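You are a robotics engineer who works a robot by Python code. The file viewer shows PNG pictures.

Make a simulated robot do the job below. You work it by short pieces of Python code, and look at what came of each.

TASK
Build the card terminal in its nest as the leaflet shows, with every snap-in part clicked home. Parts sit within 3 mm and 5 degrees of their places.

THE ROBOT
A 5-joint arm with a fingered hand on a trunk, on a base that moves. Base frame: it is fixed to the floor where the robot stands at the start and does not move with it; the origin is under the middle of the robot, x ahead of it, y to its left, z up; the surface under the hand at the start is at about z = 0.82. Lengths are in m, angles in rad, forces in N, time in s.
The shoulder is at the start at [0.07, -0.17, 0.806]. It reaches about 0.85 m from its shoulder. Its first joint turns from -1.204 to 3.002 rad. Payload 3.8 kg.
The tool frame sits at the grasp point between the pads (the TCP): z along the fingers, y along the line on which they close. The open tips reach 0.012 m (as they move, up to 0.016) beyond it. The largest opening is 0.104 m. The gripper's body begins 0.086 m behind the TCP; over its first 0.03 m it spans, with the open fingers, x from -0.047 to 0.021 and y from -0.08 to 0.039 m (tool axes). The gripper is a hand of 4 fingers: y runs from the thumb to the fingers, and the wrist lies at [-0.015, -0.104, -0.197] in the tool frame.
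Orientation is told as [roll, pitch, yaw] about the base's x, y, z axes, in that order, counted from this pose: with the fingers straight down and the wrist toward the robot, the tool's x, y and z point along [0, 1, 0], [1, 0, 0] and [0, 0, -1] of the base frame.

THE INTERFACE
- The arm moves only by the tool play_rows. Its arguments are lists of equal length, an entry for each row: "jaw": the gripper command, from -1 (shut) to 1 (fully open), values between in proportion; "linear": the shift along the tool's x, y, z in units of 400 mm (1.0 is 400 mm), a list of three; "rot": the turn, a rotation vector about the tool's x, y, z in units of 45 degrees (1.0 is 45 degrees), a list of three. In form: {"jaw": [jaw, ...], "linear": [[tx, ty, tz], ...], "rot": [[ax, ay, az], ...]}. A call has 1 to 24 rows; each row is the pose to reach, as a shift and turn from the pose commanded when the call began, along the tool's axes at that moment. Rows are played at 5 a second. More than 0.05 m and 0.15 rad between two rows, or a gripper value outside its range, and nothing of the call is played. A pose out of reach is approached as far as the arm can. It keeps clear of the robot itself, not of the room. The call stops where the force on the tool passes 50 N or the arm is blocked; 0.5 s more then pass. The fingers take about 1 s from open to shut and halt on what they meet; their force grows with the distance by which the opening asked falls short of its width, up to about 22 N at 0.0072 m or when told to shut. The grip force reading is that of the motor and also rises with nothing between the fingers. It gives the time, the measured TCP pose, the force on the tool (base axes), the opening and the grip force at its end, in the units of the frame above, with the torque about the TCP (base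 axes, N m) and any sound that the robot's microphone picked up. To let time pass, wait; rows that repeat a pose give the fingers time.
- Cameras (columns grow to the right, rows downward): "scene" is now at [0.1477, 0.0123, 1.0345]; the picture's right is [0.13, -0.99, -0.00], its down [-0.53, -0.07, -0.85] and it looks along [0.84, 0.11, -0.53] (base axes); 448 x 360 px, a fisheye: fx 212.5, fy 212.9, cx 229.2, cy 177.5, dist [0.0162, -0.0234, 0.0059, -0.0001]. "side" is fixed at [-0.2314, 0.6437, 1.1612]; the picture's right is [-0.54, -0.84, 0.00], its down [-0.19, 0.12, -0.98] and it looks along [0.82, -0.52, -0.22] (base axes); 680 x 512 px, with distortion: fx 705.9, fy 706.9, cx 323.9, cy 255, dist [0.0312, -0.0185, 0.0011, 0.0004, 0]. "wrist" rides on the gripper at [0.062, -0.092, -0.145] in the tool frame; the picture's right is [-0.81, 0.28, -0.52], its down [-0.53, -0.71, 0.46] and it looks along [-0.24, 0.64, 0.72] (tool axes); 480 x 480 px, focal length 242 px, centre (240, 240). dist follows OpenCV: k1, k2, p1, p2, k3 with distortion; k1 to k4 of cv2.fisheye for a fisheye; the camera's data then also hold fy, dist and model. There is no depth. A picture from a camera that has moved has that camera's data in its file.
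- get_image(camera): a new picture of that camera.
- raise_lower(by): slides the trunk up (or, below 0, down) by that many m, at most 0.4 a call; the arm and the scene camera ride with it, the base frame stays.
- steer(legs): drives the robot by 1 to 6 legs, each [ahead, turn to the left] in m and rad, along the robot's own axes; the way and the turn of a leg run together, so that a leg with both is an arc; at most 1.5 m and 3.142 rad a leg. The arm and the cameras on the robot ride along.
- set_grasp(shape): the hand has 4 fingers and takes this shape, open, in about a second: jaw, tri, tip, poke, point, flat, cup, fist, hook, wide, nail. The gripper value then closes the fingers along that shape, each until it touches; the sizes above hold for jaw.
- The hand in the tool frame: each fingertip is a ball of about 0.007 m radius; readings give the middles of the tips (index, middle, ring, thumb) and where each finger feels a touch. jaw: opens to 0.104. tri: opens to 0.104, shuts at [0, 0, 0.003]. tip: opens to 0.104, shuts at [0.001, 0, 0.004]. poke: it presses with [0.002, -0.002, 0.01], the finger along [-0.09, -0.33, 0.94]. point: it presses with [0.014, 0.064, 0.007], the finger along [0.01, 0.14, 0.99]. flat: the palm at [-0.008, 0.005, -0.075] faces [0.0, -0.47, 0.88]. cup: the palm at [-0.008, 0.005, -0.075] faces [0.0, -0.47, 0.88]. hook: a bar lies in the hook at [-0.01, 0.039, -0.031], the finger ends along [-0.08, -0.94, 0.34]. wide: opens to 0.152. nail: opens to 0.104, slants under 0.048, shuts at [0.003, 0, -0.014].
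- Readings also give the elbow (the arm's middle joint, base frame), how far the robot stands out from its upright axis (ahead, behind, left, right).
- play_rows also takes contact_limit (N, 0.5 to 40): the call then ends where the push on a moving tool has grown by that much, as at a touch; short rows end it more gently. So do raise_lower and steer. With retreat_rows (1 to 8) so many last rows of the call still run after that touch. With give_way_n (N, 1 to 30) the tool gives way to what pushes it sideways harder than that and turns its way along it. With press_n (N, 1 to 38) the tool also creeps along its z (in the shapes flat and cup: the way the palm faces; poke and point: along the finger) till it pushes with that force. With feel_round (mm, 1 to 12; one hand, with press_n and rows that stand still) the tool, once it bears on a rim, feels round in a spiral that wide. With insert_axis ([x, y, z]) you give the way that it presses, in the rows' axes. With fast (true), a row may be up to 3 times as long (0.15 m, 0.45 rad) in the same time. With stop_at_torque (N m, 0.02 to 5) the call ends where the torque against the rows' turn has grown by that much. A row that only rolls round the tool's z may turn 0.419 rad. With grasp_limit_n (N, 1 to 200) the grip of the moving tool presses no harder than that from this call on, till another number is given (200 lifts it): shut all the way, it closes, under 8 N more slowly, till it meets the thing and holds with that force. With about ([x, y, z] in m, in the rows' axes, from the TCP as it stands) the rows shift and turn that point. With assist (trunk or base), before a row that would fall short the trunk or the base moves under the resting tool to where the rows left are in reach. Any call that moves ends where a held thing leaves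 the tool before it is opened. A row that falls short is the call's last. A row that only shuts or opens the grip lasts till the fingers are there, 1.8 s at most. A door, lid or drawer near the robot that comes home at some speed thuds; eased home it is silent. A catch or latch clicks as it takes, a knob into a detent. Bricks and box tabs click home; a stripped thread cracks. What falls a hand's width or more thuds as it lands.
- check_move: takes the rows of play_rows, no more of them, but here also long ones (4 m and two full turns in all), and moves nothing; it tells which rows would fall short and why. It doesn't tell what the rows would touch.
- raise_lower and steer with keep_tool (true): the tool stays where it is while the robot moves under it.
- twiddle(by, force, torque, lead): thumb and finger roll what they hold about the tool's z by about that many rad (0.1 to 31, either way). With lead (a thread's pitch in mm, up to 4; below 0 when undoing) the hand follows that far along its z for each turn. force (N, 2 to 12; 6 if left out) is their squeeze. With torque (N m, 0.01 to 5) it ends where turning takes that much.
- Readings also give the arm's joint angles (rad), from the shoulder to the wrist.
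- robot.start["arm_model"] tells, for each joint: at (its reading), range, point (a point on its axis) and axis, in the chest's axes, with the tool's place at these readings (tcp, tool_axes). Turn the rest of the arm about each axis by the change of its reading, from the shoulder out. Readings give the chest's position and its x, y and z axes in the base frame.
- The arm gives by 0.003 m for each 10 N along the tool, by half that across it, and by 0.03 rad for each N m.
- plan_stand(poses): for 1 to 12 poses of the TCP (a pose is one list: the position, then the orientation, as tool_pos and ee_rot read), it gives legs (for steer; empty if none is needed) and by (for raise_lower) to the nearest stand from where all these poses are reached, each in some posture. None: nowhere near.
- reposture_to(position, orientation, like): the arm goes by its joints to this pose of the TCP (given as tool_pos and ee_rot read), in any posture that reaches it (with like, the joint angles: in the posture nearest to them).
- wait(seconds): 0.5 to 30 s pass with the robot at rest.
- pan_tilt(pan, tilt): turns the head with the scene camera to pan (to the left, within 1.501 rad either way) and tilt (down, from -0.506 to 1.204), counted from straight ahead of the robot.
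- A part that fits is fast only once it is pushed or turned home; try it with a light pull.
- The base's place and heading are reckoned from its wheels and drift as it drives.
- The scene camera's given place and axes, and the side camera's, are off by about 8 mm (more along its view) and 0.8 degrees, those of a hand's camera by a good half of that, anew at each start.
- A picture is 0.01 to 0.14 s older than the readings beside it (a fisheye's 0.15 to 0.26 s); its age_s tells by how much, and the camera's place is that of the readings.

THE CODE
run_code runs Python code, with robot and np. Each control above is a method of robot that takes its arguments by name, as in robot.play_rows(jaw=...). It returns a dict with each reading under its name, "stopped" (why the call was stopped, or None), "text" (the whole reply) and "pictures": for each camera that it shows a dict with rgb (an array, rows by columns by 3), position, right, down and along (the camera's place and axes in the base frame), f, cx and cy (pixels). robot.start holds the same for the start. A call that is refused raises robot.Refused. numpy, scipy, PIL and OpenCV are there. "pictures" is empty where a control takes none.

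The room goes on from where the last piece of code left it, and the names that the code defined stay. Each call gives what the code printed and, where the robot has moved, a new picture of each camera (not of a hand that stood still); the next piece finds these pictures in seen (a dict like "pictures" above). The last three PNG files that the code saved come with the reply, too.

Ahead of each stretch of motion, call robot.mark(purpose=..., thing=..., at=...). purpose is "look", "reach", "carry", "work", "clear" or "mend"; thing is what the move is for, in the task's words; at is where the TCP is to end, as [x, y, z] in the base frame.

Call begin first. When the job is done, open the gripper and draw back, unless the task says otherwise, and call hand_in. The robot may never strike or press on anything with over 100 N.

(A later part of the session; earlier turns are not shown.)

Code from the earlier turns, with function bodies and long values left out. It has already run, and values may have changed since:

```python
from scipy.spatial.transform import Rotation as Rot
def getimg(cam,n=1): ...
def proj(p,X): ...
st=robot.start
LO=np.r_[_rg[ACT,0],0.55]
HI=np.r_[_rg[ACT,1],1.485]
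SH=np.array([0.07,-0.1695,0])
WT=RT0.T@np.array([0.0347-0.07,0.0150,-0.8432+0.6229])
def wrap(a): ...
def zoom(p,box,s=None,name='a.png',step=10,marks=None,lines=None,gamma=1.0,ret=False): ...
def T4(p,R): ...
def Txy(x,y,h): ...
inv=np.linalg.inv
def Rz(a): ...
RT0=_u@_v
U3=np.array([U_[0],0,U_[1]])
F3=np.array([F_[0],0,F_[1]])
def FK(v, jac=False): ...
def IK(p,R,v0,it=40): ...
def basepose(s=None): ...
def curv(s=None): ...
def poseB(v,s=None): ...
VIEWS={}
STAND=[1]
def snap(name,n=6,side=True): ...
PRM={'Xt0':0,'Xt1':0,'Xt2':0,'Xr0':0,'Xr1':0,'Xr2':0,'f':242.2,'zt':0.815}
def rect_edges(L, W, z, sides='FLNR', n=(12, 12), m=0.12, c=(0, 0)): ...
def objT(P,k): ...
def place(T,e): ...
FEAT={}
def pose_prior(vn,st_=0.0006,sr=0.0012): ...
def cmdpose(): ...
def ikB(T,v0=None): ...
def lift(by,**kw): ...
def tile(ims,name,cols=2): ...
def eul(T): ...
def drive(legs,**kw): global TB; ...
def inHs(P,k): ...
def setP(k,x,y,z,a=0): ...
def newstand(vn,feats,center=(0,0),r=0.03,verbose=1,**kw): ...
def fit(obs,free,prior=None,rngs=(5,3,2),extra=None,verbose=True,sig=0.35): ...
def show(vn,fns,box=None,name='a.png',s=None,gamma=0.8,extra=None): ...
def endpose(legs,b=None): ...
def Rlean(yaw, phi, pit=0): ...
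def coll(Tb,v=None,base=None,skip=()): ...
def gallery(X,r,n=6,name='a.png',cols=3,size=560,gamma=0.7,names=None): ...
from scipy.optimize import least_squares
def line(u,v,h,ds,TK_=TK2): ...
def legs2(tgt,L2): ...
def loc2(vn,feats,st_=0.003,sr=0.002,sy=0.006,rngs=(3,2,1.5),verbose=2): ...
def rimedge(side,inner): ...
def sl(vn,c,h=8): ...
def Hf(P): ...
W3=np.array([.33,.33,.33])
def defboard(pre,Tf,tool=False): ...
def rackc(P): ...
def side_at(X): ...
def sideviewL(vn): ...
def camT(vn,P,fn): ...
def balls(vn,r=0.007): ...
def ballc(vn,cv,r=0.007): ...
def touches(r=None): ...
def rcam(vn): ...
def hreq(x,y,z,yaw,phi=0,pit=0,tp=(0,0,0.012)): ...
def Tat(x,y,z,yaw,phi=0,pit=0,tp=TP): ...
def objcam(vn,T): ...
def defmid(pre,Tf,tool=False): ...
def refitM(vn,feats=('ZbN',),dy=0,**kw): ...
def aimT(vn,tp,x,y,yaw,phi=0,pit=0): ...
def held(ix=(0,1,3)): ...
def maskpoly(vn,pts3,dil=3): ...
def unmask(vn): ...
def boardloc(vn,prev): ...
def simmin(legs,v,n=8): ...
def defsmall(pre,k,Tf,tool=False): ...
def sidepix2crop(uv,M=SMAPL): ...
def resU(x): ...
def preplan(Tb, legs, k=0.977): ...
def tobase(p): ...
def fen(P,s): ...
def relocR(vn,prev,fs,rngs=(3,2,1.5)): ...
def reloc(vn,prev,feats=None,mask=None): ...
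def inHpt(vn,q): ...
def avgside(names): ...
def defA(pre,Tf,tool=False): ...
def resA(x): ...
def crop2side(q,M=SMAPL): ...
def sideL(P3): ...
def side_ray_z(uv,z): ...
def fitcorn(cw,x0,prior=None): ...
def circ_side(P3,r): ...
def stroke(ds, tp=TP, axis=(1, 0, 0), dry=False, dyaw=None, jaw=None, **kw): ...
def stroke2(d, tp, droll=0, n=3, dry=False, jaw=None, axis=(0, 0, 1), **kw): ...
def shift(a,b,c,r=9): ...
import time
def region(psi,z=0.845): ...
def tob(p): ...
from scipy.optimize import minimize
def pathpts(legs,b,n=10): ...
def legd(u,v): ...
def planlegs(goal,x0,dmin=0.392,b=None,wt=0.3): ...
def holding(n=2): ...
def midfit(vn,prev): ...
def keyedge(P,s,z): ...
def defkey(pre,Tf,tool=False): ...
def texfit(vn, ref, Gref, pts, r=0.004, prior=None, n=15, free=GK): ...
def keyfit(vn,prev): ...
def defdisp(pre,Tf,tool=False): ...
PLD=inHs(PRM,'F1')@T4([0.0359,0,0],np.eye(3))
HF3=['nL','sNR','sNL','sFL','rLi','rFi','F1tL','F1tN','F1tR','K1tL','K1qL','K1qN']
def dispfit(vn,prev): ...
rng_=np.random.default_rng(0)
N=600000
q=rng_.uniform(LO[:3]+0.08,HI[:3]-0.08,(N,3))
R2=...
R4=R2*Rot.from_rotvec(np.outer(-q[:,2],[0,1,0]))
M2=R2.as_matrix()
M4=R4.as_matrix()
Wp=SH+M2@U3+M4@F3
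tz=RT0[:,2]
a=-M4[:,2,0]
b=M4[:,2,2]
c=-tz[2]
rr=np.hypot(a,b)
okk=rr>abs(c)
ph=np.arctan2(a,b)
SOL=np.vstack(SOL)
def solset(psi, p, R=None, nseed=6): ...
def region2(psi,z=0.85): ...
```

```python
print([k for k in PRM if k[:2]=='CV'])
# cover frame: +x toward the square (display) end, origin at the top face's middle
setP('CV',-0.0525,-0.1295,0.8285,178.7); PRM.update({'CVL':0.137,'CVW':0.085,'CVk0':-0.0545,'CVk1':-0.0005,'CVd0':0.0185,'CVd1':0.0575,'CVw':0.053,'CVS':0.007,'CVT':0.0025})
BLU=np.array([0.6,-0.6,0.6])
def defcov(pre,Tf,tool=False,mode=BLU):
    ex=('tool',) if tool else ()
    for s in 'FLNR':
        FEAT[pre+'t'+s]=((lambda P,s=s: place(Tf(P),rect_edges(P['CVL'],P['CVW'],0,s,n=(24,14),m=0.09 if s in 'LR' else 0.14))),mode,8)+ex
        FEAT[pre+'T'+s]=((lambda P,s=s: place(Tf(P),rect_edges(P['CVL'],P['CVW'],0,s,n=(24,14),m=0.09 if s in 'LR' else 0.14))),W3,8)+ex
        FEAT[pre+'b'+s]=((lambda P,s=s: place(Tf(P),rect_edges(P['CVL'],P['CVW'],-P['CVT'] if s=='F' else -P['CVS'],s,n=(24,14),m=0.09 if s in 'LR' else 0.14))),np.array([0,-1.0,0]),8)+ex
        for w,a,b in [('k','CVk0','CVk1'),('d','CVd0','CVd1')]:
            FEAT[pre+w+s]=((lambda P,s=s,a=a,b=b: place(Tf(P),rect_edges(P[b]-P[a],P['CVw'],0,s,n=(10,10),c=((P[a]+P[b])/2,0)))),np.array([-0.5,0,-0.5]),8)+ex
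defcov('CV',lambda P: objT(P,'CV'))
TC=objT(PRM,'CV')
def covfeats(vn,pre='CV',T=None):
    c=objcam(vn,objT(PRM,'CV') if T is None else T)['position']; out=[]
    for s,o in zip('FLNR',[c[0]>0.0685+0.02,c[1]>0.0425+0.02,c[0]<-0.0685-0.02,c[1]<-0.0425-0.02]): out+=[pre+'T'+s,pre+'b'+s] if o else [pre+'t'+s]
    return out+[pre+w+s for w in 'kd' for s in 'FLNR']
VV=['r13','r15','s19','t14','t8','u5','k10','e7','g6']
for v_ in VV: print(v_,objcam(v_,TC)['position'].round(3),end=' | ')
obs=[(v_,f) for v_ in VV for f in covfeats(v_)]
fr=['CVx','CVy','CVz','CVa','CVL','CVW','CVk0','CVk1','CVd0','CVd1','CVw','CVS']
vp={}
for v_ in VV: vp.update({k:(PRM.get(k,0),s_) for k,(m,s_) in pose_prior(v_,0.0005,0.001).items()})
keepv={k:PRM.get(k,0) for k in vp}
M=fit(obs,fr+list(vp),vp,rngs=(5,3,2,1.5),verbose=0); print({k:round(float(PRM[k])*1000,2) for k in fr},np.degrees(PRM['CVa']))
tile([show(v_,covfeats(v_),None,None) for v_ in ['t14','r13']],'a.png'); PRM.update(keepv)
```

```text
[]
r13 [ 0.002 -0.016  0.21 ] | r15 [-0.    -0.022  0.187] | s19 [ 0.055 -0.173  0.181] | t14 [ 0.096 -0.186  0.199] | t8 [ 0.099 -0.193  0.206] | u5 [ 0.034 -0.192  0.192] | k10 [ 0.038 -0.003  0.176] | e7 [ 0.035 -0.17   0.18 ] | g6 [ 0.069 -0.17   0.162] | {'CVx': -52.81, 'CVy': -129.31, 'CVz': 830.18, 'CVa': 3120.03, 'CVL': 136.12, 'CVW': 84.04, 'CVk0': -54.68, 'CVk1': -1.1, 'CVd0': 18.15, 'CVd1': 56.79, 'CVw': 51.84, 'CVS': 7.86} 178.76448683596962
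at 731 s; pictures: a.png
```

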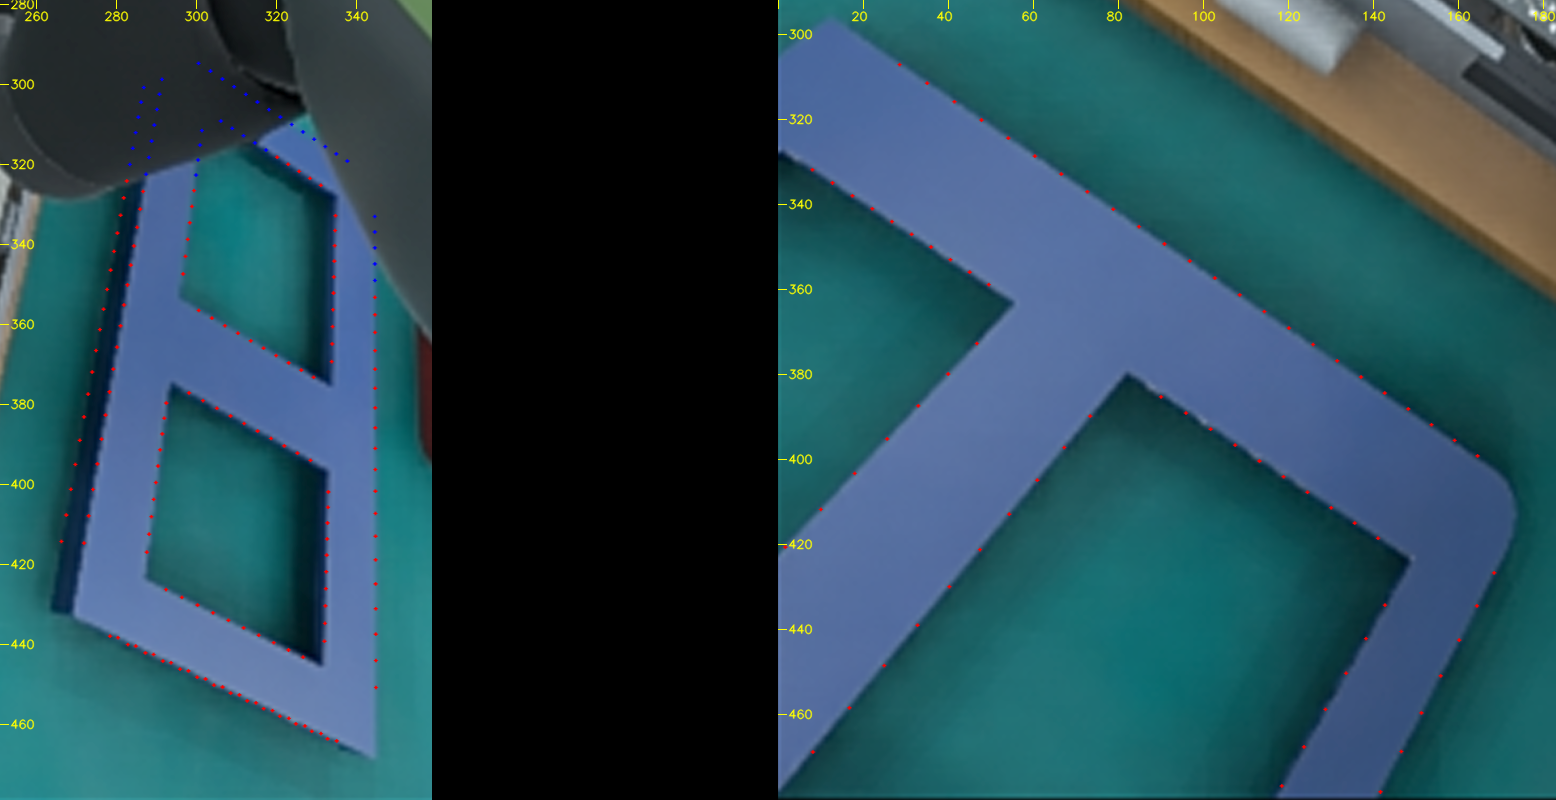

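```python
for psi,p in [(-150,(0.38,-0.55,0.865)),(-150,(0.33,-0.6,0.865)),(-150,(0.28,-0.55,0.865)),(-150,(0.42,-0.5,0.865)),(-135,(0.38,-0.58,0.865)),(-120,(0.38,-0.6,0.865)),(-120,(0.38,-0.52,0.865)),(-105,(0.42,-0.6,0.865)),(-60,(0.4,-0.42,0.865))]:
    for m,vv,c in solset(psi,p):
        _,_,(S,E,W)=FK(vv); print(psi,p,'m %.2f c %.1f'%(m,c),vv.round(2),'elbow',E.round(2),'wrist',W.round(2))
def stands(target,psi,z,Hs,dmin=0.39,umax=-0.38,mmin=0.08,branch=None):
    out=[]
    for H in Hs:
        for u in np.arange(-0.78,umax+0.001,0.04):
            for v_ in np.arange(-0.7,0.9,0.04):
                if legd(u,v_)<dmin: continue
                p=Rz(np.radians(-H))@np.array([target[0]-u,target[1]-v_,z])
                if not(0.4<np.hypot(p[0]-0.07,p[1]+0.17)<0.8 or 0.25<np.hypot(p[0]-0.07,p[1]+0.17)<=0.4) or p[1]>-0.15 or p[0]<0: continue
                o=solset((psi-H+180)%360-180,p,nseed=2)
                if o and o[0][0]>mmin: out.append((round(o[0][0],2),H,round(u,2),round(v_,2),o[0][1].round(2)))
    return sorted(out,key=lambda a:-a[0])
t0=time.time(); o=stands((0.305,0.099),0,0.84,[10,25,40,55,70]); print(len(o),time.time()-t0)
for a in o[:14]: print(a)
```

```text
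-150 (0.38, -0.55, 0.865) m 0.20 c 6.1 [ 0.49  0.58  0.7  -1.68  2.21  1.4 ] elbow [ 0.23 -0.36  1.16] wrist [ 0.46 -0.48  1.06]
-150 (0.33, -0.6, 0.865) m 0.06 c 4.8 [ 0.55  0.63  0.35 -1.39  2.14  1.43] elbow [ 0.24 -0.37  1.22] wrist [ 0.41 -0.53  1.06]
-150 (0.28, -0.55, 0.865) m -0.26 c 4.0 [ 0.43  0.53  0.27 -1.21  2.27  1.52] elbow [ 0.22 -0.34  1.26] wrist [ 0.36 -0.48  1.06]
-150 (0.42, -0.5, 0.865) m -0.56 c 15.9 [ 0.49  0.58  1.14 -2.12  2.21  1.29] elbow [ 0.23 -0.35  1.06] wrist [ 0.5  -0.43  1.06]
-135 (0.38, -0.58, 0.865) m 0.25 c 5.4 [ 0.39  0.64  0.85 -1.62  1.99  1.39] elbow [ 0.2  -0.37  1.15] wrist [ 0.44 -0.5   1.06]
-120 (0.38, -0.6, 0.865) m 0.20 c 4.9 [ 0.31  0.66  0.89 -1.44  1.81  1.4 ] elbow [ 0.18 -0.38  1.15] wrist [ 0.42 -0.5   1.06]
-120 (0.38, -0.52, 0.865) m 0.25 c 5.7 [ 0.16  0.61  1.32 -1.75  1.91  1.37] elbow [ 0.14 -0.36  1.1 ] wrist [ 0.42 -0.42  1.06]
-105 (0.42, -0.6, 0.865) m 0.29 c 5.4 [ 0.31  0.68  1.01 -1.41  1.59  1.37] elbow [ 0.18 -0.38  1.12] wrist [ 0.43 -0.5   1.06]
-60 (0.4, -0.42, 0.865) m 0.22 c 6.2 [-0.17  0.62  1.85 -1.4   1.24  1.35] elbow [ 0.05 -0.37  1.07] wrist [ 0.33 -0.34  1.06]
59 13.90918231010437
(np.float64(0.32), 25, np.float64(-0.5), np.float64(0.22), array([ 1.6 ,  0.45,  0.73, -1.68, -0.02,  0.83]))
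(np.float64(0.32), 55, np.float64(-0.54), np.float64(0.02), array([ 1.42,  0.81,  0.84, -1.67,  0.19,  0.88]))
(np.float64(0.31), 25, np.float64(-0.5), np.float64(0.26), array([ 1.68,  0.51,  0.62, -1.65, -0.09,  0.81]))
(np.float64(0.31), 40, np.float64(-0.54), np.float64(0.14), array([ 1.52,  0.66,  0.72, -1.61,  0.05,  0.86]))
(np.float64(0.31), 55, np.float64(-0.54), np.float64(-0.02), array([ 1.34,  0.76,  0.85, -1.62,  0.27,  0.91]))
(np.float64(0.3), 55, np.float64(-0.54), np.float64(0.06), array([ 1.48,  0.87,  0.83, -1.7 ,  0.11,  0.85]))
(np.float64(0.3), 55, np.float64(-0.54), np.float64(0.14), array([ 1.59,  0.98,  0.77, -1.7 , -0.03,  0.83]))
(np.float64(0.3), 70, np.float64(-0.54), np.float64(-0.02), array([ 1.45,  1.09,  0.82, -1.7 ,  0.17,  0.85]))
(np.float64(0.29), 25, np.float64(-0.5), np.float64(0.3), array([ 1.74,  0.57,  0.52, -1.6 , -0.15,  0.81]))
(np.float64(0.29), 40, np.float64(-0.54), np.float64(0.18), array([ 1.59,  0.71,  0.67, -1.6 , -0.02,  0.85]))
(np.float64(0.29), 40, np.float64(-0.5), np.float64(0.34), array([ 1.79,  0.94,  0.61, -1.68, -0.29,  0.8 ]))
(np.float64(0.29), 55, np.float64(-0.54), np.float64(0.1), array([ 1.54,  0.93,  0.8 , -1.71,  0.04,  0.84]))
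(np.float64(0.29), 55, np.float64(-0.54), np.float64(0.18), array([ 1.64,  1.04,  0.72, -1.69, -0.1 ,  0.82]))
(np.float64(0.29), 70, np.float64(-0.54), np.float64(-0.06), array([ 1.4 ,  1.03,  0.81, -1.66,  0.25,  0.87]))
at 731 s; pictures: none, as the robot has not moved
```

```python
VN=np.array([-0.87,1.98,1.5,0.46,1.47,1.2]); VE=np.array([0.45,0.6,0.8,-1.65,2.1,1.39]); VE0=np.array([-0.17,0.62,1.8,-1.4,1.24,1.35]); VN0=np.array([-0.8,1.2,0.8,0.5,1.7,1.35])
def marg2(base,p,psi,seed,R=None):
    pr=Rz(np.radians(-base[2]))@np.array([p[0]-base[0],p[1]-base[1],p[2]])
    v=IK(pr,Rlean(psi-base[2],0) if R is None else Rz(np.radians(-base[2]))@R,seed,25)
    if v is None or np.abs(v-seed)[:5].max()>1.3: return -1,None
    c=np.abs(inv(FK(v,True)[2])[:5,:2]).max()
    return min((v[0]+1.19)*2,2.56-v[1],v[1]+0.1,2.51-v[2],v[2]-0.25,2.0-abs(v[3]),3-abs(v[4]),(1.485-0.03-v[5])*5,(11-c)*0.07),v
TS={'cvP90':((-0.053,-0.129,0.833),88.8,VN),'cvH-90':((-0.030,0,0.866),-90,VE),'cvP-90':((-0.053,-0.129,0.833),-91.2,VE),'cvH90':((-0.030,0,0.866),90,VN),
    'rrP90':((0.303,0.188,0.836),88,VN),'rrH0e':((0.049,0,0.873),0,VE0),'rrH0n':((0.049,0,0.873),0,VN0),'rlP90':((0.212,0.095,0.85),90,VN),'rlH90':((0.076,0,0.866),90,VN),'ldP90':((0.305,0.099,0.838),90,VN),'ldH-90':((0.068,0,0.872),-90,VE)}
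print('H  lat ',' '.join('%11s'%k for k in TS))
for H in [45,50,55,60]:
    d=np.array([np.cos(np.radians(H)),np.sin(np.radians(H))]); n=np.array([-d[1],d[0]])
    for lat in [0.42,0.45,0.48,0.51,0.54]:
        row=[]
        for k,(p,psi,seed) in TS.items():
            best=(-1,0)
            for f in np.arange(-0.62,0.05,0.03):
                b=n*lat+d*f
                if legd(*b)<0.385 or b[0]>-0.39: continue
                x=(np.array(p[:2])-b)@d
                if not 0.1<x<0.58: continue
                m,_=marg2((b[0],b[1],H),p,psi,seed)
                if m>best[0]: best=(m,f)
            row.append('%5.2f@%5.2f'%best if best[0]>0 else '     -     ')
        print(H,lat,' '.join(row))
```

```text
H  lat        cvP90      cvH-90      cvP-90       cvH90       rrP90       rrH0e       rrH0n       rlP90       rlH90       ldP90      ldH-90
45 0.42  0.51@-0.56  0.08@-0.26  0.18@-0.47  0.53@-0.47  0.30@-0.17  0.10@-0.26      -       0.50@-0.20  0.51@-0.38  0.34@-0.17  0.15@-0.29
45 0.45  0.49@-0.56  0.08@-0.32  0.24@-0.47  0.53@-0.44      -           -           -       0.47@-0.20  0.49@-0.38      -       0.16@-0.32
45 0.48  0.48@-0.53  0.14@-0.35  0.29@-0.50  0.52@-0.44      -           -       0.10@-0.26  0.45@-0.17  0.48@-0.35      -       0.20@-0.32
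45 0.51  0.44@-0.53  0.17@-0.38  0.39@-0.50  0.50@-0.44      -           -       0.21@-0.26  0.41@-0.14  0.44@-0.35      -       0.22@-0.35
45 0.54  0.42@-0.50  0.18@-0.38  0.40@-0.50  0.48@-0.44      -           -       0.26@-0.26  0.37@-0.11  0.41@-0.32      -       0.29@-0.35
50 0.42  0.52@-0.56  0.03@-0.29  0.18@-0.47  0.54@-0.47  0.44@-0.14  0.17@-0.26      -       0.49@-0.20  0.51@-0.38  0.39@-0.14  0.09@-0.32
50 0.45  0.51@-0.56  0.08@-0.32  0.18@-0.50  0.53@-0.47  0.34@-0.14  0.02@-0.53      -       0.47@-0.20  0.50@-0.38  0.24@-0.14  0.17@-0.32
50 0.48  0.49@-0.53  0.11@-0.35  0.29@-0.50  0.52@-0.44  0.31@-0.11      -       0.06@-0.26  0.44@-0.17  0.48@-0.35  0.02@-0.11  0.16@-0.35
50 0.51  0.47@-0.53  0.18@-0.38  0.35@-0.50  0.51@-0.44      -           -       0.09@-0.26  0.41@-0.14  0.45@-0.35      -       0.24@-0.35
50 0.54  0.45@-0.50  0.15@-0.38  0.39@-0.50  0.49@-0.44      -           -       0.20@-0.23  0.36@-0.11  0.42@-0.32      -       0.27@-0.35
55 0.42  0.53@-0.56      -       0.17@-0.47  0.54@-0.47  0.45@-0.11  0.24@-0.53      -       0.49@-0.20  0.51@-0.38  0.41@-0.11  0.11@-0.32
55 0.45  0.52@-0.56  0.05@-0.35  0.19@-0.50  0.53@-0.47  0.39@-0.11  0.18@-0.53      -       0.46@-0.17  0.50@-0.38  0.31@-0.11  0.13@-0.35
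55 0.48  0.50@-0.56  0.07@-0.38  0.28@-0.50  0.52@-0.44  0.34@-0.08  0.06@-0.53      -       0.44@-0.17  0.49@-0.35  0.14@-0.08  0.22@-0.35
55 0.51  0.49@-0.53  0.15@-0.38  0.29@-0.50  0.51@-0.44  0.25@-0.05      -       0.02@-0.23  0.40@-0.14  0.46@-0.35      -       0.27@-0.35
55 0.54  0.46@-0.53  0.14@-0.41  0.36@-0.50  0.50@-0.44      -           -       0.13@-0.23  0.36@-0.08  0.44@-0.32      -       0.26@-0.35
60 0.42  0.53@-0.62      -       0.10@-0.50  0.54@-0.47  0.46@-0.08  0.29@-0.44      -       0.49@-0.20  0.52@-0.38  0.42@-0.08  0.12@-0.35
60 0.45  0.52@-0.56  0.02@-0.35  0.22@-0.50  0.53@-0.47  0.41@-0.08  0.25@-0.53      -       0.47@-0.17  0.51@-0.38  0.34@-0.08  0.22@-0.35
60 0.48  0.51@-0.56  0.13@-0.38  0.20@-0.50  0.53@-0.47  0.35@-0.05  0.19@-0.53      -       0.44@-0.14  0.49@-0.35  0.16@-0.05  0.26@-0.35
60 0.51  0.50@-0.53  0.08@-0.38  0.23@-0.50  0.52@-0.44  0.24@-0.02  0.11@-0.53      -       0.41@-0.11  0.47@-0.35      -       0.31@-0.35
60 0.54  0.49@-0.53  0.16@-0.41  0.31@-0.50  0.51@-0.41      -           -       0.00@-0.20  0.36@-0.05  0.45@-0.32      -       0.26@-0.35
at 731 s; pictures: none, as the robot has not moved
```

```python
def transit(va,vb,N=24,h=1.47,zmin=0.895,wt=6.0,tiltmax=6,init=None,rmin=0.42):
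    va=np.array(va[:5]); vb=np.array(vb[:5]); s=np.linspace(0,1,N+1)[:,None]
    Q0=va+(vb-va)*s if init is None else init
    lo=np.array([-1.08,0.0,0.3,-1.9,-2.85]); hi=np.array([2.8,2.45,2.4,1.9,2.85])
    def res(x):
        Q=np.vstack([va,x.reshape(-1,5),vb]); F=[FK(np.r_[q,h]) for q in Q]; Pp=np.array([f[0] for f in F]); Rr=np.array([f[1] for f in F])
        tilt=Rr[1:-1,:2,2]; tm=np.linalg.norm(tilt,axis=1)
        dq=np.diff(Q,axis=0); dp=np.diff(Pp,axis=0)
        return np.r_[dq.ravel(),np.diff(dq,axis=0).ravel()*3,dp.ravel()*4,tilt.ravel()*wt*0.1,np.maximum(tm-np.radians(tiltmax),0)*20,np.maximum(zmin-Pp[1:-1,2],0)*60,np.maximum(rmin-np.hypot(Pp[1:-1,0],Pp[1:-1,1]),0)*20,
                     np.maximum(lo-Q[1:-1],0).ravel()*20,np.maximum(Q[1:-1]-hi,0).ravel()*20]
    sol=least_squares(res,Q0[1:-1].ravel(),max_nfev=60)
    return np.vstack([va,sol.x.reshape(-1,5),vb]),sol.cost
def showpath(Q,h,base,step=2):
    A=Txy(base[0],base[1],np.radians(base[2]))
    for q in Q[::step]:
        vv=np.r_[q[:5],h]; p,R,(S,E,W)=FK(vv); T_=A@T4(p,R)
        print(q[:5].round(2),'tcp',(T_[:3,3]*1000).round(),'psi %.0f tilt %.1f'%(np.degrees(np.arctan2(T_[1,1],T_[0,1])),np.degrees(np.arccos(-R[2,2]))),'elbow',E.round(2),coll(T_,vv,base))
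BC0=(-0.638,-0.186,60.0)
m1,vE=marg2(BC0,(-0.053,-0.129,0.833),-91.2,VE); m2,vN=marg2(BC0,(-0.030,0,0.866),90,VN); print(m1,vE.round(2),m2,vN.round(2))
t0=time.time(); Q,c=transit(vE,vN,h=1.45); print(c,time.time()-t0); showpath(Q,1.45,BC0)
```

```text
0.05798091297045671 [ 0.32  0.45  0.79 -1.64  2.38  1.44] 0.5327638947163374 [-0.86  1.98  1.61  0.3   1.56  1.21]
0.4552182232217642 5.954201936721802
[ 0.32  0.45  0.79 -1.64  2.38] tcp [ -53. -129.  840.] psi -91 tilt 0.0 elbow [ 0.19 -0.32  1.17] (0.0091, 'cover', 0)
[ 0.27  0.58  1.03 -1.69  2.18] tcp [  17. -132.  911.] psi -79 tilt 4.4 elbow [ 0.17 -0.36  1.18] (0.0698, 'tray', 0)
[ 0.13  0.62  1.2  -1.63  2.01] tcp [  12. -146.  912.] psi -65 tilt 2.8 elbow [ 0.14 -0.37  1.18] (0.0674, 'tray', 0)
[-0.03  0.65  1.35 -1.5   1.88] tcp [   3. -160.  905.] psi -49 tilt 2.7 elbow [ 0.09 -0.38  1.18] (0.06, 'tray', 0)
[-0.2   0.71  1.48 -1.33  1.77] tcp [  -5. -171.  904.] psi -33 tilt 3.7 elbow [ 0.05 -0.39  1.19] (0.059, 'tray', 0)
[-0.37  0.79  1.6  -1.14  1.69] tcp [ -14. -178.  911.] psi -17 tilt 5.0 elbow [ 0.01 -0.41  1.22] (0.0667, 'tray', 0)
[-0.54  0.91  1.69 -0.93  1.63] tcp [ -21. -179.  926.] psi 0 tilt 5.9 elbow [-0.01 -0.44  1.26] (0.0814, 'tray', 10)
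[-0.68  1.06  1.74 -0.71  1.6 ] tcp [ -26. -169.  946.] psi 17 tilt 6.0 elbow [-0.01 -0.47  1.3 ] (0.1022, 'tray', 10)
[-0.78  1.24  1.76 -0.5   1.58] tcp [ -28. -146.  971.] psi 34 tilt 5.4 elbow [ 0.01 -0.49  1.35] (0.1293, 'tray', 10)
[-0.84  1.44  1.75 -0.29  1.57] tcp [ -28. -115.  998.] psi 50 tilt 4.3 elbow [ 0.06 -0.51  1.4 ] (0.1502, 'housing', 0)
[-0.87  1.62  1.71 -0.09  1.57] tcp [ -28.  -77. 1029.] psi 64 tilt 3.0 elbow [ 0.1  -0.51  1.44] (0.1726, 'housing', 0)
[-0.87  1.8   1.66  0.1   1.57] tcp [ -28.  -38. 1066.] psi 78 tilt 1.8 elbow [ 0.15 -0.5   1.48] (0.2084, 'housing', 0)
[-0.86  1.98  1.61  0.3   1.56] tcp [ -30.   -0. 1108.] psi 90 tilt 0.0 elbow [ 0.19 -0.48  1.52] (0.2493, 'housing', 0)
at 731 s; pictures: none, as the robot has not moved
```

```python
d60=np.array([0.5,np.sqrt(3)/2]); n60=np.array([-d60[1],d60[0]])
for lat in [0.45,0.465,0.48]:
    for f in [-0.49,-0.505,-0.52,-0.535]:
        b=n60*lat+d60*f; B_=(b[0],b[1],60)
        m1,vE=marg2(B_,(-0.053,-0.129,0.833),-91.2,VE); m2,vN=marg2(B_,(-0.030,0,0.866),90,VN)
        print(lat,f,b.round(3),'%.2f'%m1,None if vE is None else vE.round(2),'%.2f'%m2,vN.round(2))
```

```text
0.45 -0.49 [-0.635 -0.199] 0.14 [ 0.31  0.45  0.88 -1.72  2.38  1.43] 0.54 [-0.84  2.01  1.62  0.29  1.6   1.2 ]
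0.45 -0.505 [-0.642 -0.212] 0.21 [ 0.33  0.46  0.94 -1.79  2.37  1.4 ] 0.50 [-0.82  2.06  1.6   0.32  1.65  1.18]
0.45 -0.52 [-0.65  -0.225] 0.12 [ 0.35  0.47  1.   -1.88  2.35  1.38] 0.46 [-0.81  2.1   1.56  0.36  1.7   1.16]
0.45 -0.535 [-0.657 -0.238] 0.02 [ 0.38  0.49  1.08 -1.98  2.33  1.34] 0.41 [-0.79  2.15  1.53  0.41  1.75  1.14]
0.465 -0.49 [-0.648 -0.192] 0.12 [ 0.34  0.47  0.8  -1.67  2.36  1.43] 0.53 [-0.85  2.    1.57  0.33  1.59  1.2 ]
0.465 -0.505 [-0.655 -0.205] 0.24 [ 0.36  0.48  0.86 -1.74  2.35  1.41] 0.52 [-0.83  2.04  1.55  0.37  1.64  1.18]
0.465 -0.52 [-0.663 -0.218] 0.17 [ 0.38  0.49  0.92 -1.83  2.33  1.38] 0.47 [-0.81  2.09  1.51  0.41  1.68  1.16]
0.465 -0.535 [-0.67  -0.231] 0.07 [ 0.41  0.51  1.   -1.93  2.31  1.35] 0.43 [-0.79  2.13  1.48  0.46  1.73  1.14]
0.48 -0.49 [-0.661 -0.184] 0.12 [ 0.37  0.48  0.73 -1.62  2.34  1.43] 0.53 [-0.85  1.99  1.52  0.38  1.58  1.19]
0.48 -0.505 [-0.668 -0.197] 0.24 [ 0.39  0.49  0.79 -1.7   2.33  1.41] 0.52 [-0.83  2.03  1.49  0.42  1.62  1.18]
0.48 -0.52 [-0.676 -0.21 ] 0.22 [ 0.41  0.51  0.85 -1.78  2.31  1.38] 0.48 [-0.82  2.08  1.46  0.46  1.67  1.16]
0.48 -0.535 [-0.683 -0.223] 0.12 [ 0.43  0.52  0.93 -1.88  2.29  1.35] 0.44 [-0.8   2.12  1.42  0.51  1.72  1.13]
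at 731 s; pictures: none, as the robot has not moved
```

```python
BC0=(-0.661,-0.205,60.0)
m1,vE=marg2(BC0,(-0.053,-0.129,0.833),-91.2,VE); m2,vN=marg2(BC0,(-0.030,0,0.866),90,VN)
C=cmdpose(); vc=ikB(C); print(vc.round(3))
Q1,c=transit(vc,vE,N=22,h=1.455,zmin=0.88); showpath(Q1,1.455,BC0)
def chkQ(Q,h,full=False):
    Ts=[poseB(np.r_[q[:5],h]) for q in Q]; Ci=inv(C); lin=[((Ci@T)[:3,3]/0.4).tolist() for T in Ts]; rot=[(Rot.from_matrix((Ci@T)[:3,:3]).as_rotvec()/(np.pi/4)).tolist() for T in Ts]
    r=robot.check_move(jaw=[0]*len(Ts),linear=lin,rot=rot); return r['text'] if full else r['text'].split('\n')[0]
print(chkQ(Q1[1:],vc[5],True))
Q2,c=transit(vE,vN,N=22,h=1.455)
print(chkQ(np.vstack([Q1[2::2],Q2[2::2]]),vc[5],True))
for x0 in ([[-0.35,1.3],[-0.6,-0.45]],[[-0.2,1.0],[-0.6,0.1],[-0.1,-0.3]]):
    legs,c,ok=planlegs(np.array(BC0),x0); P=pathpts(legs,basepose()); vv=curv(); vv[5]=1.455
    print(legs.round(3),c,ok,legd(P[:,0],P[:,1]).min(),P[::5].round(2).tolist(),simmin(legs,vv))
```

```text
[-0.907  1.503  0.804  0.621  1.69   1.255]
[-0.91  1.5   0.8   0.62  1.69] tcp [ 117. -330. 1069.] psi 46 tilt 1.2 elbow [ 0.07 -0.51  1.42] (0.1578, 'leaflet', 0)
[-0.88  1.4   0.94  0.4   1.68] tcp [  94. -331. 1020.] psi 40 tilt 2.4 elbow [ 0.05 -0.5   1.4 ] (0.1515, 'leaflet', 0)
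[-0.83  1.3   1.07  0.17  1.67] tcp [  69. -329.  978.] psi 32 tilt 3.6 elbow [ 0.02 -0.5   1.37] (0.1331, 'tray', 0)
[-0.77  1.18  1.18 -0.07  1.66] tcp [  44. -323.  941.] psi 22 tilt 4.9 elbow [ 0.   -0.48  1.34] (0.0971, 'tray', 10)
[-0.68  1.05  1.26 -0.31  1.66] tcp [  23. -313.  912.] psi 11 tilt 5.8 elbow [-0.01 -0.46  1.3 ] (0.0668, 'tray', 10)
[-0.56  0.93  1.31 -0.57  1.67] tcp [   8. -296.  889.] psi -2 tilt 6.0 elbow [-0.01 -0.44  1.27] (0.0445, 'tray', 10)
[-0.42  0.83  1.32 -0.82  1.7 ] tcp [   3. -273.  880.] psi -15 tilt 6.0 elbow [ 0.   -0.42  1.23] (0.0351, 'tray', 10)
[-0.25  0.76  1.28 -1.06  1.77] tcp [   5. -247.  880.] psi -30 tilt 5.6 elbow [ 0.04 -0.4   1.21] (0.0355, 'tray', 10)
[-0.08  0.68  1.21 -1.28  1.87] tcp [   1. -221.  880.] psi -46 tilt 4.3 elbow [ 0.08 -0.38  1.19] (0.035, 'tray', 0)
[ 0.08  0.62  1.11 -1.46  2.  ] tcp [ -10. -193.  880.] psi -62 tilt 2.9 elbow [ 0.12 -0.37  1.18] (0.0338, 'tray', 0)
[ 0.23  0.55  0.98 -1.61  2.16] tcp [ -29. -163.  880.] psi -77 tilt 1.7 elbow [ 0.16 -0.35  1.18] (0.0335, 'tray', 0)
[ 0.37  0.48  0.85 -1.74  2.34] tcp [ -53. -129.  886.] psi -91 tilt 0.0 elbow [ 0.21 -0.33  1.19] (0.0485, 'tray', 0)
every row is in reach
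fingertips at the last pose, as now bent (base frame): [[0.434, 0.315, 0.682], [0.421, 0.324, 0.683], [0.409, 0.338, 0.751], [0.43, 0.324, 0.684]]
every row is in reach
fingertips at the last pose, as now bent (base frame): [[0.505, 0.428, 0.944], [0.518, 0.42, 0.945], [0.53, 0.406, 1.013], [0.509, 0.419, 0.946]]
[[-0.274  1.565]
 [-0.66  -0.76 ]] 1.2417553841133673 True 0.4286624729593503 [[-0.47, 0.63, 22.87], [-0.56, 0.54, 67.7], [-0.56, 0.37, 99.2], [-0.57, 0.04, 77.42]] ((0.0019, 'nleaf', 1), np.float64(2.1), [[0.1, 0.08], [0.23, 0.55], [0.14, 0.73], [0.21, 0.12]])
[[-0.103  0.957]
 [-0.432  0.445]
 [-0.374 -0.597]] 1.1720086431916044 True 0.41678548274525123 [[-0.45, 0.64, 19.39], [-0.49, 0.61, 46.81], [-0.53, 0.54, 71.29], [-0.58, 0.33, 84.04], [-0.58, 0.12, 90.81], [-0.6, -0.07, 73.69]] ((-0.009, 'nleaf', 1), np.float64(1.57), [[0.07, 0.05], [0.24, 0.33], [0.25, 0.57], [0.18, 0.53], [0.16, 0.39], [0.18, -0.02]])
at 731 s; pictures: scene, wrist, side
```

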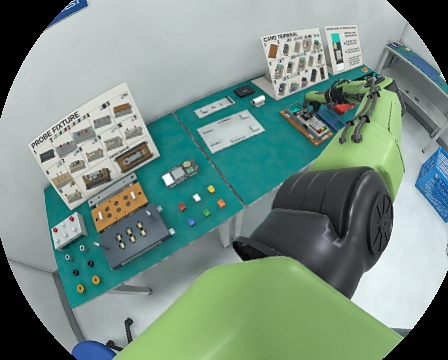

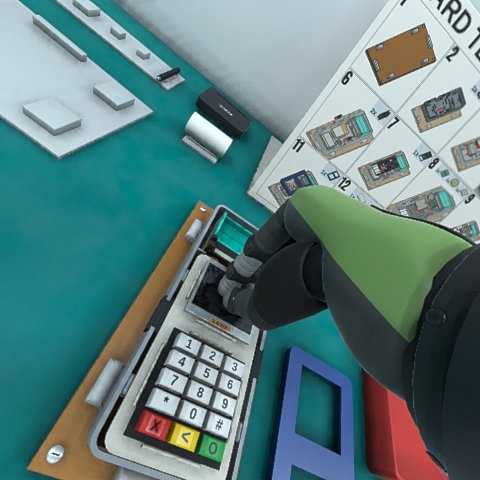

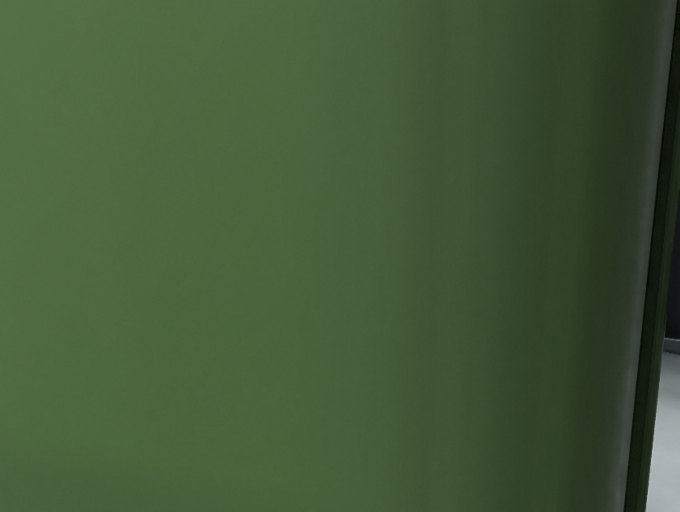

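```python
def planlegs2(goal,x0,hand,umax=0.13,dmin=0.40,wt=0.3):
    b=basepose()
    def L(x): return np.array(x).reshape(-1,2)
    def ineq(x):
        P=pathpts(L(x),b); h=np.radians(P[:,2]); hu=P[:,0]+hand[0]*np.cos(h)-hand[1]*np.sin(h)
        return np.r_[legd(P[:,0],P[:,1])-dmin,umax-hu]
    cons=[{'type':'eq','fun':lambda x:(np.array(endpose(L(x),b))-goal)*[1,1,0.01]},{'type':'ineq','fun':ineq}]
    s=minimize(lambda x:np.sqrt(L(x)[:,0]**2+(wt*L(x)[:,1])**2+1e-6).sum(),np.ravel(x0),constraints=cons,method='SLSQP',options={'maxiter':300})
    return L(s.x),s.fun,s.success
hand=FK(vc)[0]
for x0 in ([[-0.45,1.5],[-0.5,-0.7]],[[-0.2,0.5],[-0.6,1.0],[-0.2,-0.6]],[[-0.3,1.0],[-0.6,0.3],[-0.05,-0.5]]):
    legs,c,ok=planlegs2(np.array(BC0),x0,hand,umax=0.14); P=pathpts(legs,basepose()); vv=curv(); vv[5]=1.455
    print(legs.round(3),c,ok,legd(P[:,0],P[:,1]).min(),P[::5].round(2).tolist(),simmin(legs,vv))
```

```text
[[-0.836  1.985]
 [-0.194 -1.18 ]] 1.4300955662463373 True 0.4695476803730954 [[-0.52, 0.62, 25.28], [-0.76, 0.29, 82.14], [-0.66, -0.04, 120.86], [-0.64, -0.13, 87.05]] ((0.1276, 'fix', 0), np.float64(1.85), [[0.06, 0.09], [-0.0, 0.49], [-0.15, 0.56], [0.12, 0.09]])
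[[-0.483  1.523]
 [-0.402 -0.207]
 [-0.084 -0.511]] 1.246000228795308 True 0.4439834878568037 [[-0.49, 0.63, 22.63], [-0.65, 0.46, 66.27], [-0.67, 0.24, 99.99], [-0.64, 0.04, 94.05], [-0.64, -0.13, 86.37], [-0.65, -0.17, 71.72]] ((0.1161, 'nleaf', 9), np.float64(1.71), [[0.07, 0.07], [0.13, 0.44], [0.01, 0.63], [0.07, 0.36], [0.12, 0.09], [0.14, -0.15]])
[[-0.483  1.523]
 [-0.402 -0.207]
 [-0.084 -0.511]] 1.2460001108077152 True 0.44398421078515377 [[-0.49, 0.63, 22.63], [-0.65, 0.46, 66.27], [-0.67, 0.24, 99.99], [-0.64, 0.04, 94.05], [-0.64, -0.13, 86.37], [-0.65, -0.17, 71.72]] ((0.1161, 'nleaf', 9), np.float64(1.71), [[0.07, 0.07], [0.13, 0.44], [0.01, 0.63], [0.07, 0.36], [0.12, 0.09], [0.14, -0.15]])
at 731 s; pictures: none, as the robot has not moved
```

```python
legs=np.array([[-0.483,1.523],[-0.402,-0.207],[-0.084,-0.511]])
ps=tob(getimg('scene',1)); g=np.array([(u,v_,0.0) for u in np.arange(-2,0.5,0.02) for v_ in np.arange(-2.5,0.5,0.02)]); uv=proj(ps,g)
for px in [(418,190),(432,222)]: print(px,g[np.linalg.norm(uv-px,axis=1).argmin()])
robot.mark(purpose="reach",thing="top cover",at=tobase([-0.053,-0.129,0.833]))
r=lift(1.455-curv()[5]); snap('u11')
r=drive([[a/0.99,t*1.028] for a,t in legs]); snap('v0'); VIEWS['v0']['scene']=getimg('scene',3)
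```

```text
(418, 190) [-0.9  -1.38  0.  ]
(432, 222) [-1.24 -1.24  0.  ]
t 733.7 stop None | tcp [   9.4   -4.2 1068.3] rpy [ 0.06 -1.2   0.22] | F [0.5, -0.6, 0.5] M [0.01, 0.01, 0.01] | w 0.0 gf 13.5 | base [-440.6  643.4] 13.89 chest 1.4563
odometry [-616.546  -206.5953] 62.61128821360944 commanded -635.5499769454059 -215.662205680517 61.307649762555634
t 741.9 stop None | tcp [ 144.  -323.3 1068.7] rpy [ 0.17 -1.15 47.69] | F [-0.2, 0.6, -0.8] M [0.03, -0.03, -0.01] | w 0.0 gf 13.4 | base [-635.5 -215.7] 61.21 chest 1.4559
   >> cut short: leg 1
at 742 s; pictures: scene, wrist, side
```

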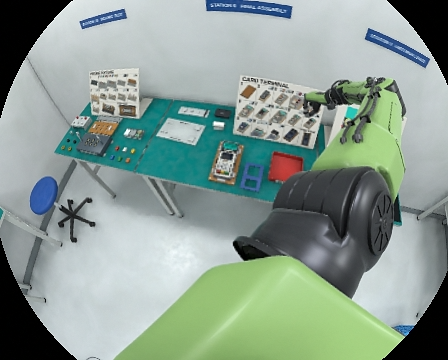

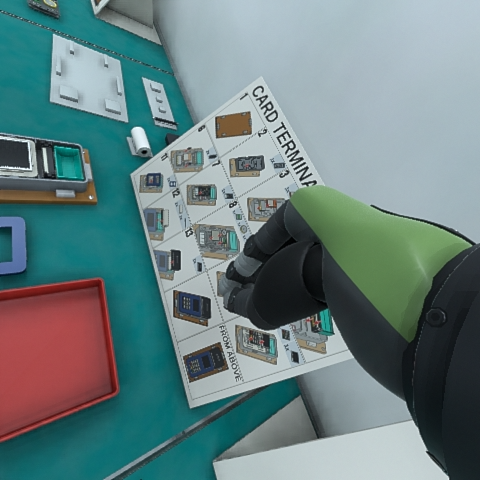

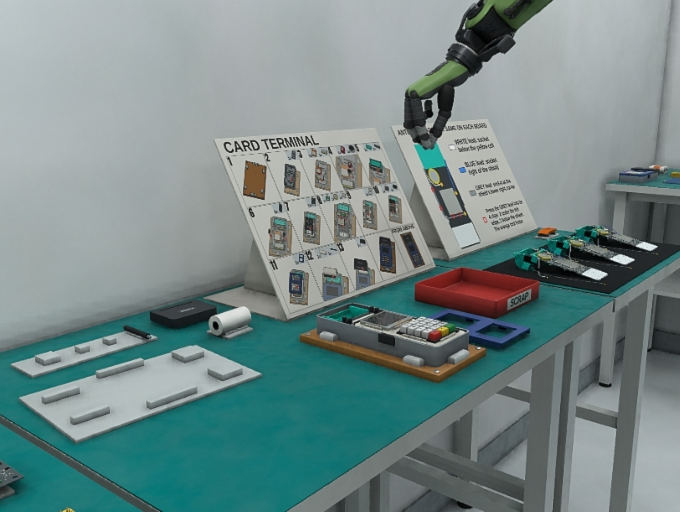

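```python
import inspect
from PIL import Image
Image.fromarray(VIEWS['v0']['rgb'] if 'rgb' in VIEWS['v0'] else seen['wrist']['rgb']).resize((1200,1200),Image.LANCZOS).save('a.png')
print(VIEWS['v0'].keys())
```

```text
dict_keys(['position', 'right', 'down', 'along', 'f', 'cx', 'cy', 'age_s', 'rgb', 'cam', 'state', 'st', 'TB', 'stand', 'side', 'scene'])
at 742 s; pictures: a.png
```

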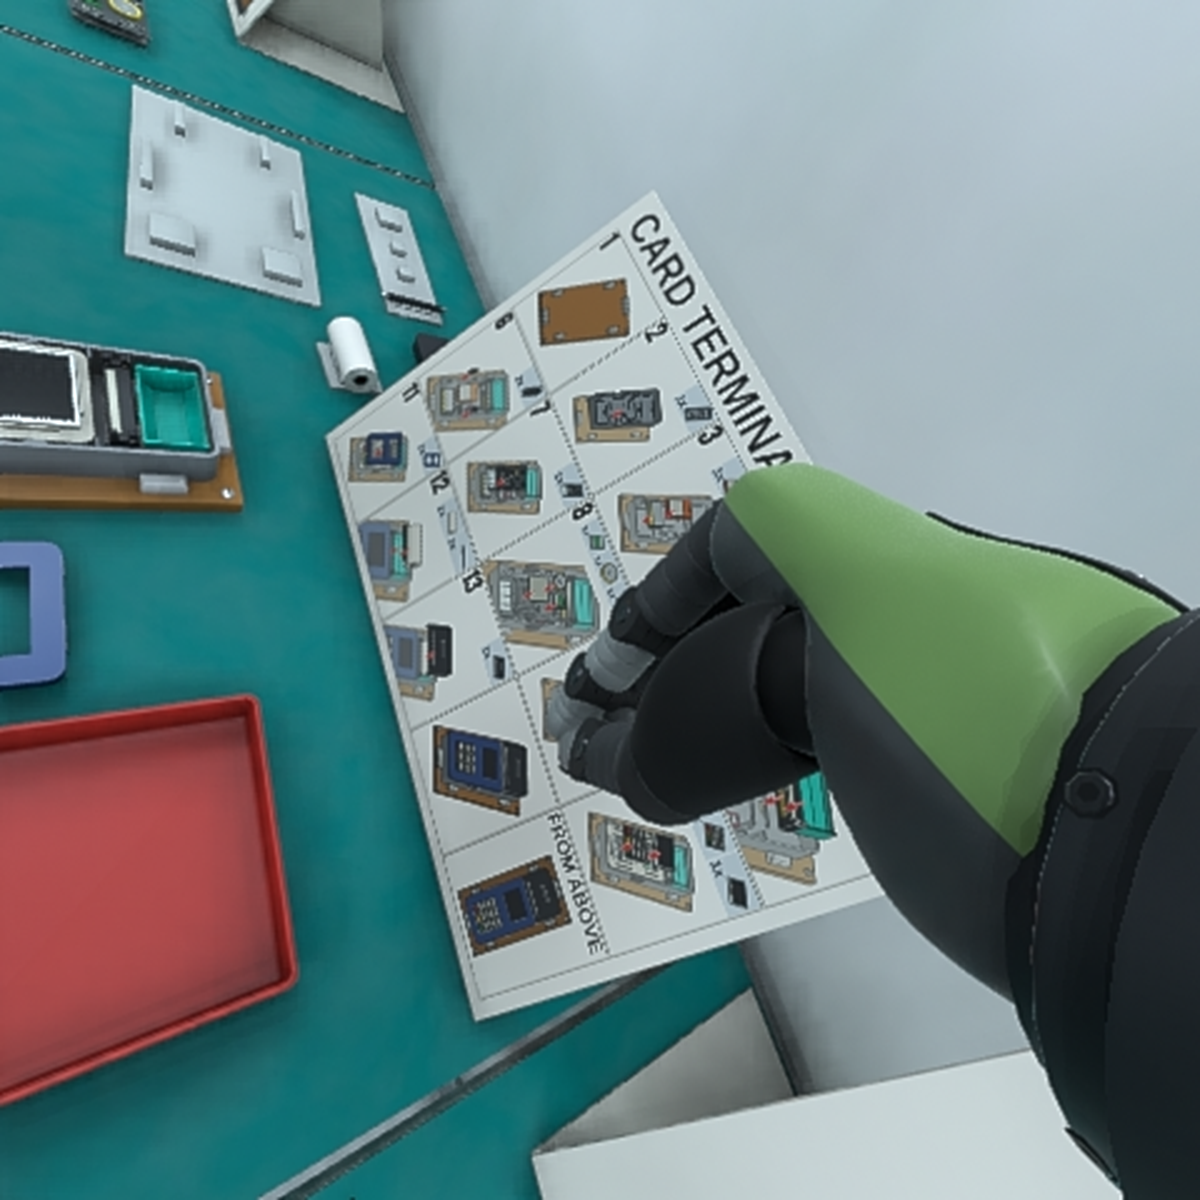

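```python
print([k for k in FEAT if k[0] in 'nsrZYe' and len(k)<=4])
print(basepose(), VIEWS['v0']['stand'], STAND)
```

```text
['rim0', 'nF', 'nL', 'nN', 'nR', 'sFL', 'sFR', 'sNL', 'sNR', 'edge', 'nNr', 'nNl', 'nFr', 'nFl', 'nRt', 'nLt', 'nRb', 'nLb', 'rimG', 'rim1', 'nNt', 'nNb', 'rLi', 'rLo', 'rRi', 'rRo', 'rNi', 'rNo', 'rFi', 'rFo', 'ZtR', 'ZtF', 'ZtL', 'ZtN', 'ZbR', 'ZbF', 'ZbL', 'ZbN', 'YtF', 'YbF', 'YtL', 'YbL', 'YtN', 'YbN', 'YtR', 'YbR', 'ribN', 'ribR']
[-0.6355 -0.2157  1.0684] 21 [21]
at 742 s; pictures: none, as the robot has not moved
```

```python
fs=['nF','nR','sFR','rRi','rRo','rLo','rLi','rFo','rFi','ZtL','ZtF','ZtR','ZtN','YtF','YtL','YbN','CVtN','CVtL','CVtR']
show('v0',fs,box=(0,0,240,300),name='a.png')
newstand('v0',fs,center=(0.1,0.05),r=0.04,verbose=2)
show('v0',fs,box=(0,0,240,300),name='b.png')
```

```text
coarse 23.19104024601369 [ -2. -10.   0.] 0.5
v0:nF 20/20 0.45 | v0:nR 16/30 0.65 | v0:sFR 8/10 0.73 | v0:rRi 20/33 0.35 | v0:rRo 20/33 0.49 | v0:rLo 20/33 0.29 | v0:rLi 20/33 0.72 | v0:rFo 8/18 0.90 | v0:rFi 18/18 0.26 | v0:ZtL 30/30 0.16 | v0:ZtF 30/30 0.31 | v0:ZtR 30/30 0.51 | v0:ZtN 30/30 0.50 | v0:YtF 35/36 0.30 | v0:YtL 12/12 0.10 | v0:YbN 36/36 0.37 | v0:CVtN 14/14 0.47 | v0:CVtL 3/24 0.26 | v0:CVtR 2/24 0.31
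v0.t0=-0.00(0.80)  v0.t1=0.00(0.80)  v0.t2=-0.20(0.57)  v0.r0=-0.13(0.04)  v0.r1=-0.11(0.07)  v0.r2=-0.00(0.09)  S21x=-0.52(0.97)  S21y=1.15(0.91)  S21h=-0.08(0.09)
base [-636.5 -197.3] 60.64
at 742 s; pictures: a.png, b.png
```

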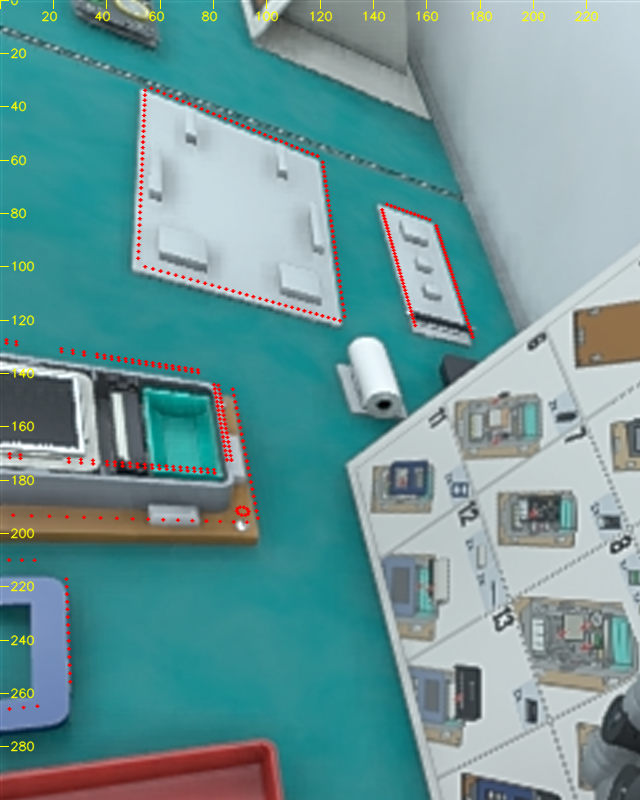

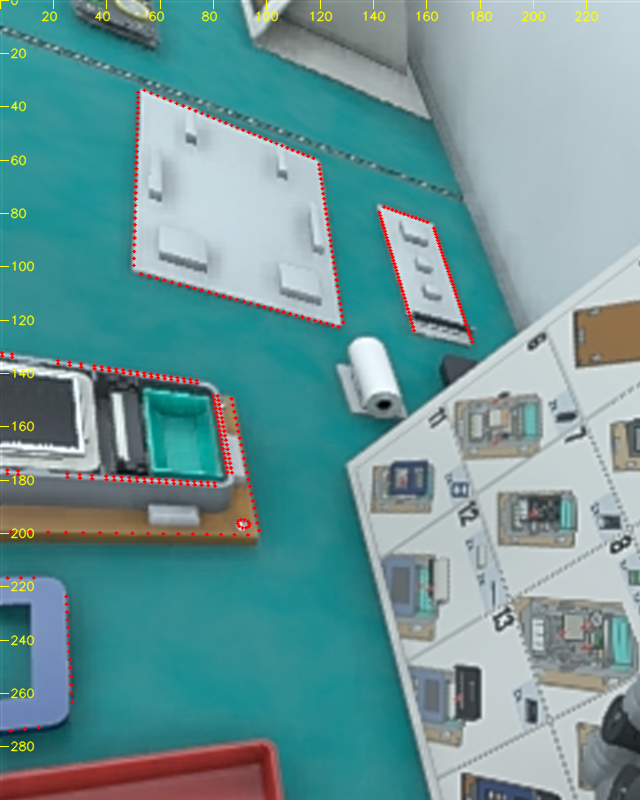

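```python
b=basepose(); base=(b[0],b[1],np.degrees(b[2])); print(base)
d60=np.array([np.cos(b[2]),np.sin(b[2])]); n60=np.array([-d60[1],d60[0]])
print('f',b[:2]@d60,'lat',b[:2]@n60)
print(VN,VE,VE0)
for df in [-0.06,-0.04,-0.03,-0.02,-0.01,0,0.01,0.02]:
    bb=(b[0]+df*d60[0],b[1]+df*d60[1],base[2])
    m1,v1=marg2(bb,(-0.053,-0.129,0.833),-91.2,VE)
    m2,v2=marg2(bb,(-0.030,0.0,0.865),90,VN)
    print(df,round(m1,3),None if v1 is None else v1.round(3),'|',round(m2,3),None if v2 is None else v2.round(3))
print(st['text'])
```

```text
(np.float64(-0.6365325207559973), np.float64(-0.1972660170045718), np.float64(60.63701152718008))
f -0.48404130816541663 lat 0.45803006826445836
[-0.87  1.98  1.5   0.46  1.47  1.2 ] [ 0.45  0.6   0.8  -1.65  2.1   1.39] [-0.17  0.62  1.8  -1.4   1.24  1.35]
-0.06 -0.019 [ 0.422  0.507  1.074 -2.019  2.314  1.321] | 0.393 [-0.779  2.167  1.48   0.456  1.776  1.122]
-0.04 0.129 [ 0.38   0.481  0.962 -1.871  2.347  1.372] | 0.454 [-0.805  2.106  1.533  0.388  1.712  1.153]
-0.03 0.19 [ 0.363  0.471  0.916 -1.81   2.359  1.392] | 0.484 [-0.818  2.076  1.555  0.359  1.68   1.167]
-0.02 0.226 [ 0.349  0.463  0.873 -1.755  2.37   1.41 ] | 0.513 [-0.83   2.047  1.576  0.333  1.649  1.18 ]
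-0.01 0.147 [ 0.336  0.456  0.833 -1.703  2.379  1.426] | 0.534 [-0.841  2.017  1.595  0.309  1.617  1.192]
0 0.075 [ 0.324  0.45   0.796 -1.655  2.387  1.44 ] | 0.534 [-0.852  1.988  1.612  0.287  1.586  1.203]
0.01 0.009 [ 0.313  0.444  0.76  -1.609  2.394  1.453] | 0.533 [-0.863  1.958  1.628  0.268  1.555  1.214]
0.02 -0.052 [ 0.303  0.44   0.725 -1.565  2.401  1.465] | 0.533 [-0.874  1.929  1.642  0.25   1.524  1.225]
time: 741.9
tool_pos: [0.7137, -0.1705, 1.0685]
ee_rot: [0.003, -0.02, 1.153]
ft_force: [-0.2, 0.6, -0.8]
moment: [0.03, -0.03, -0.01]
gripper_width: 0.0
grip_force: 13.4
shape: tri
fingertips: [[0.0083, 0.002, 0.0043], [-0.0081, 0.0011, 0.0026], [-0.0247, -0.0049, -0.0653], [0.0005, -0.0046, 0.002]]
joint angles: [-0.908, 1.503, 0.0, 0.808, 0.0, 0.62, 1.691]
elbow: [0.4531, -0.3399, 1.421]
trunk travel left (down, up): [-0.909, 0.031]
robot x, y, heading: [-0.0608, -0.3125, 1.391]
stands out: [0.322, 0.272, 0.309, 0.787]
chest position: [-0.061, -0.3173, 1.4559]
chest axes: [[0.179, 0.9839, 0.0006], [-0.9839, 0.179, 0.0004], [0.0002, -0.0007, 1.0]]
head pan, tilt: [-0.852, 1.051]
cut short: leg 1
at 742 s; pictures: none, as the robot has not moved
```

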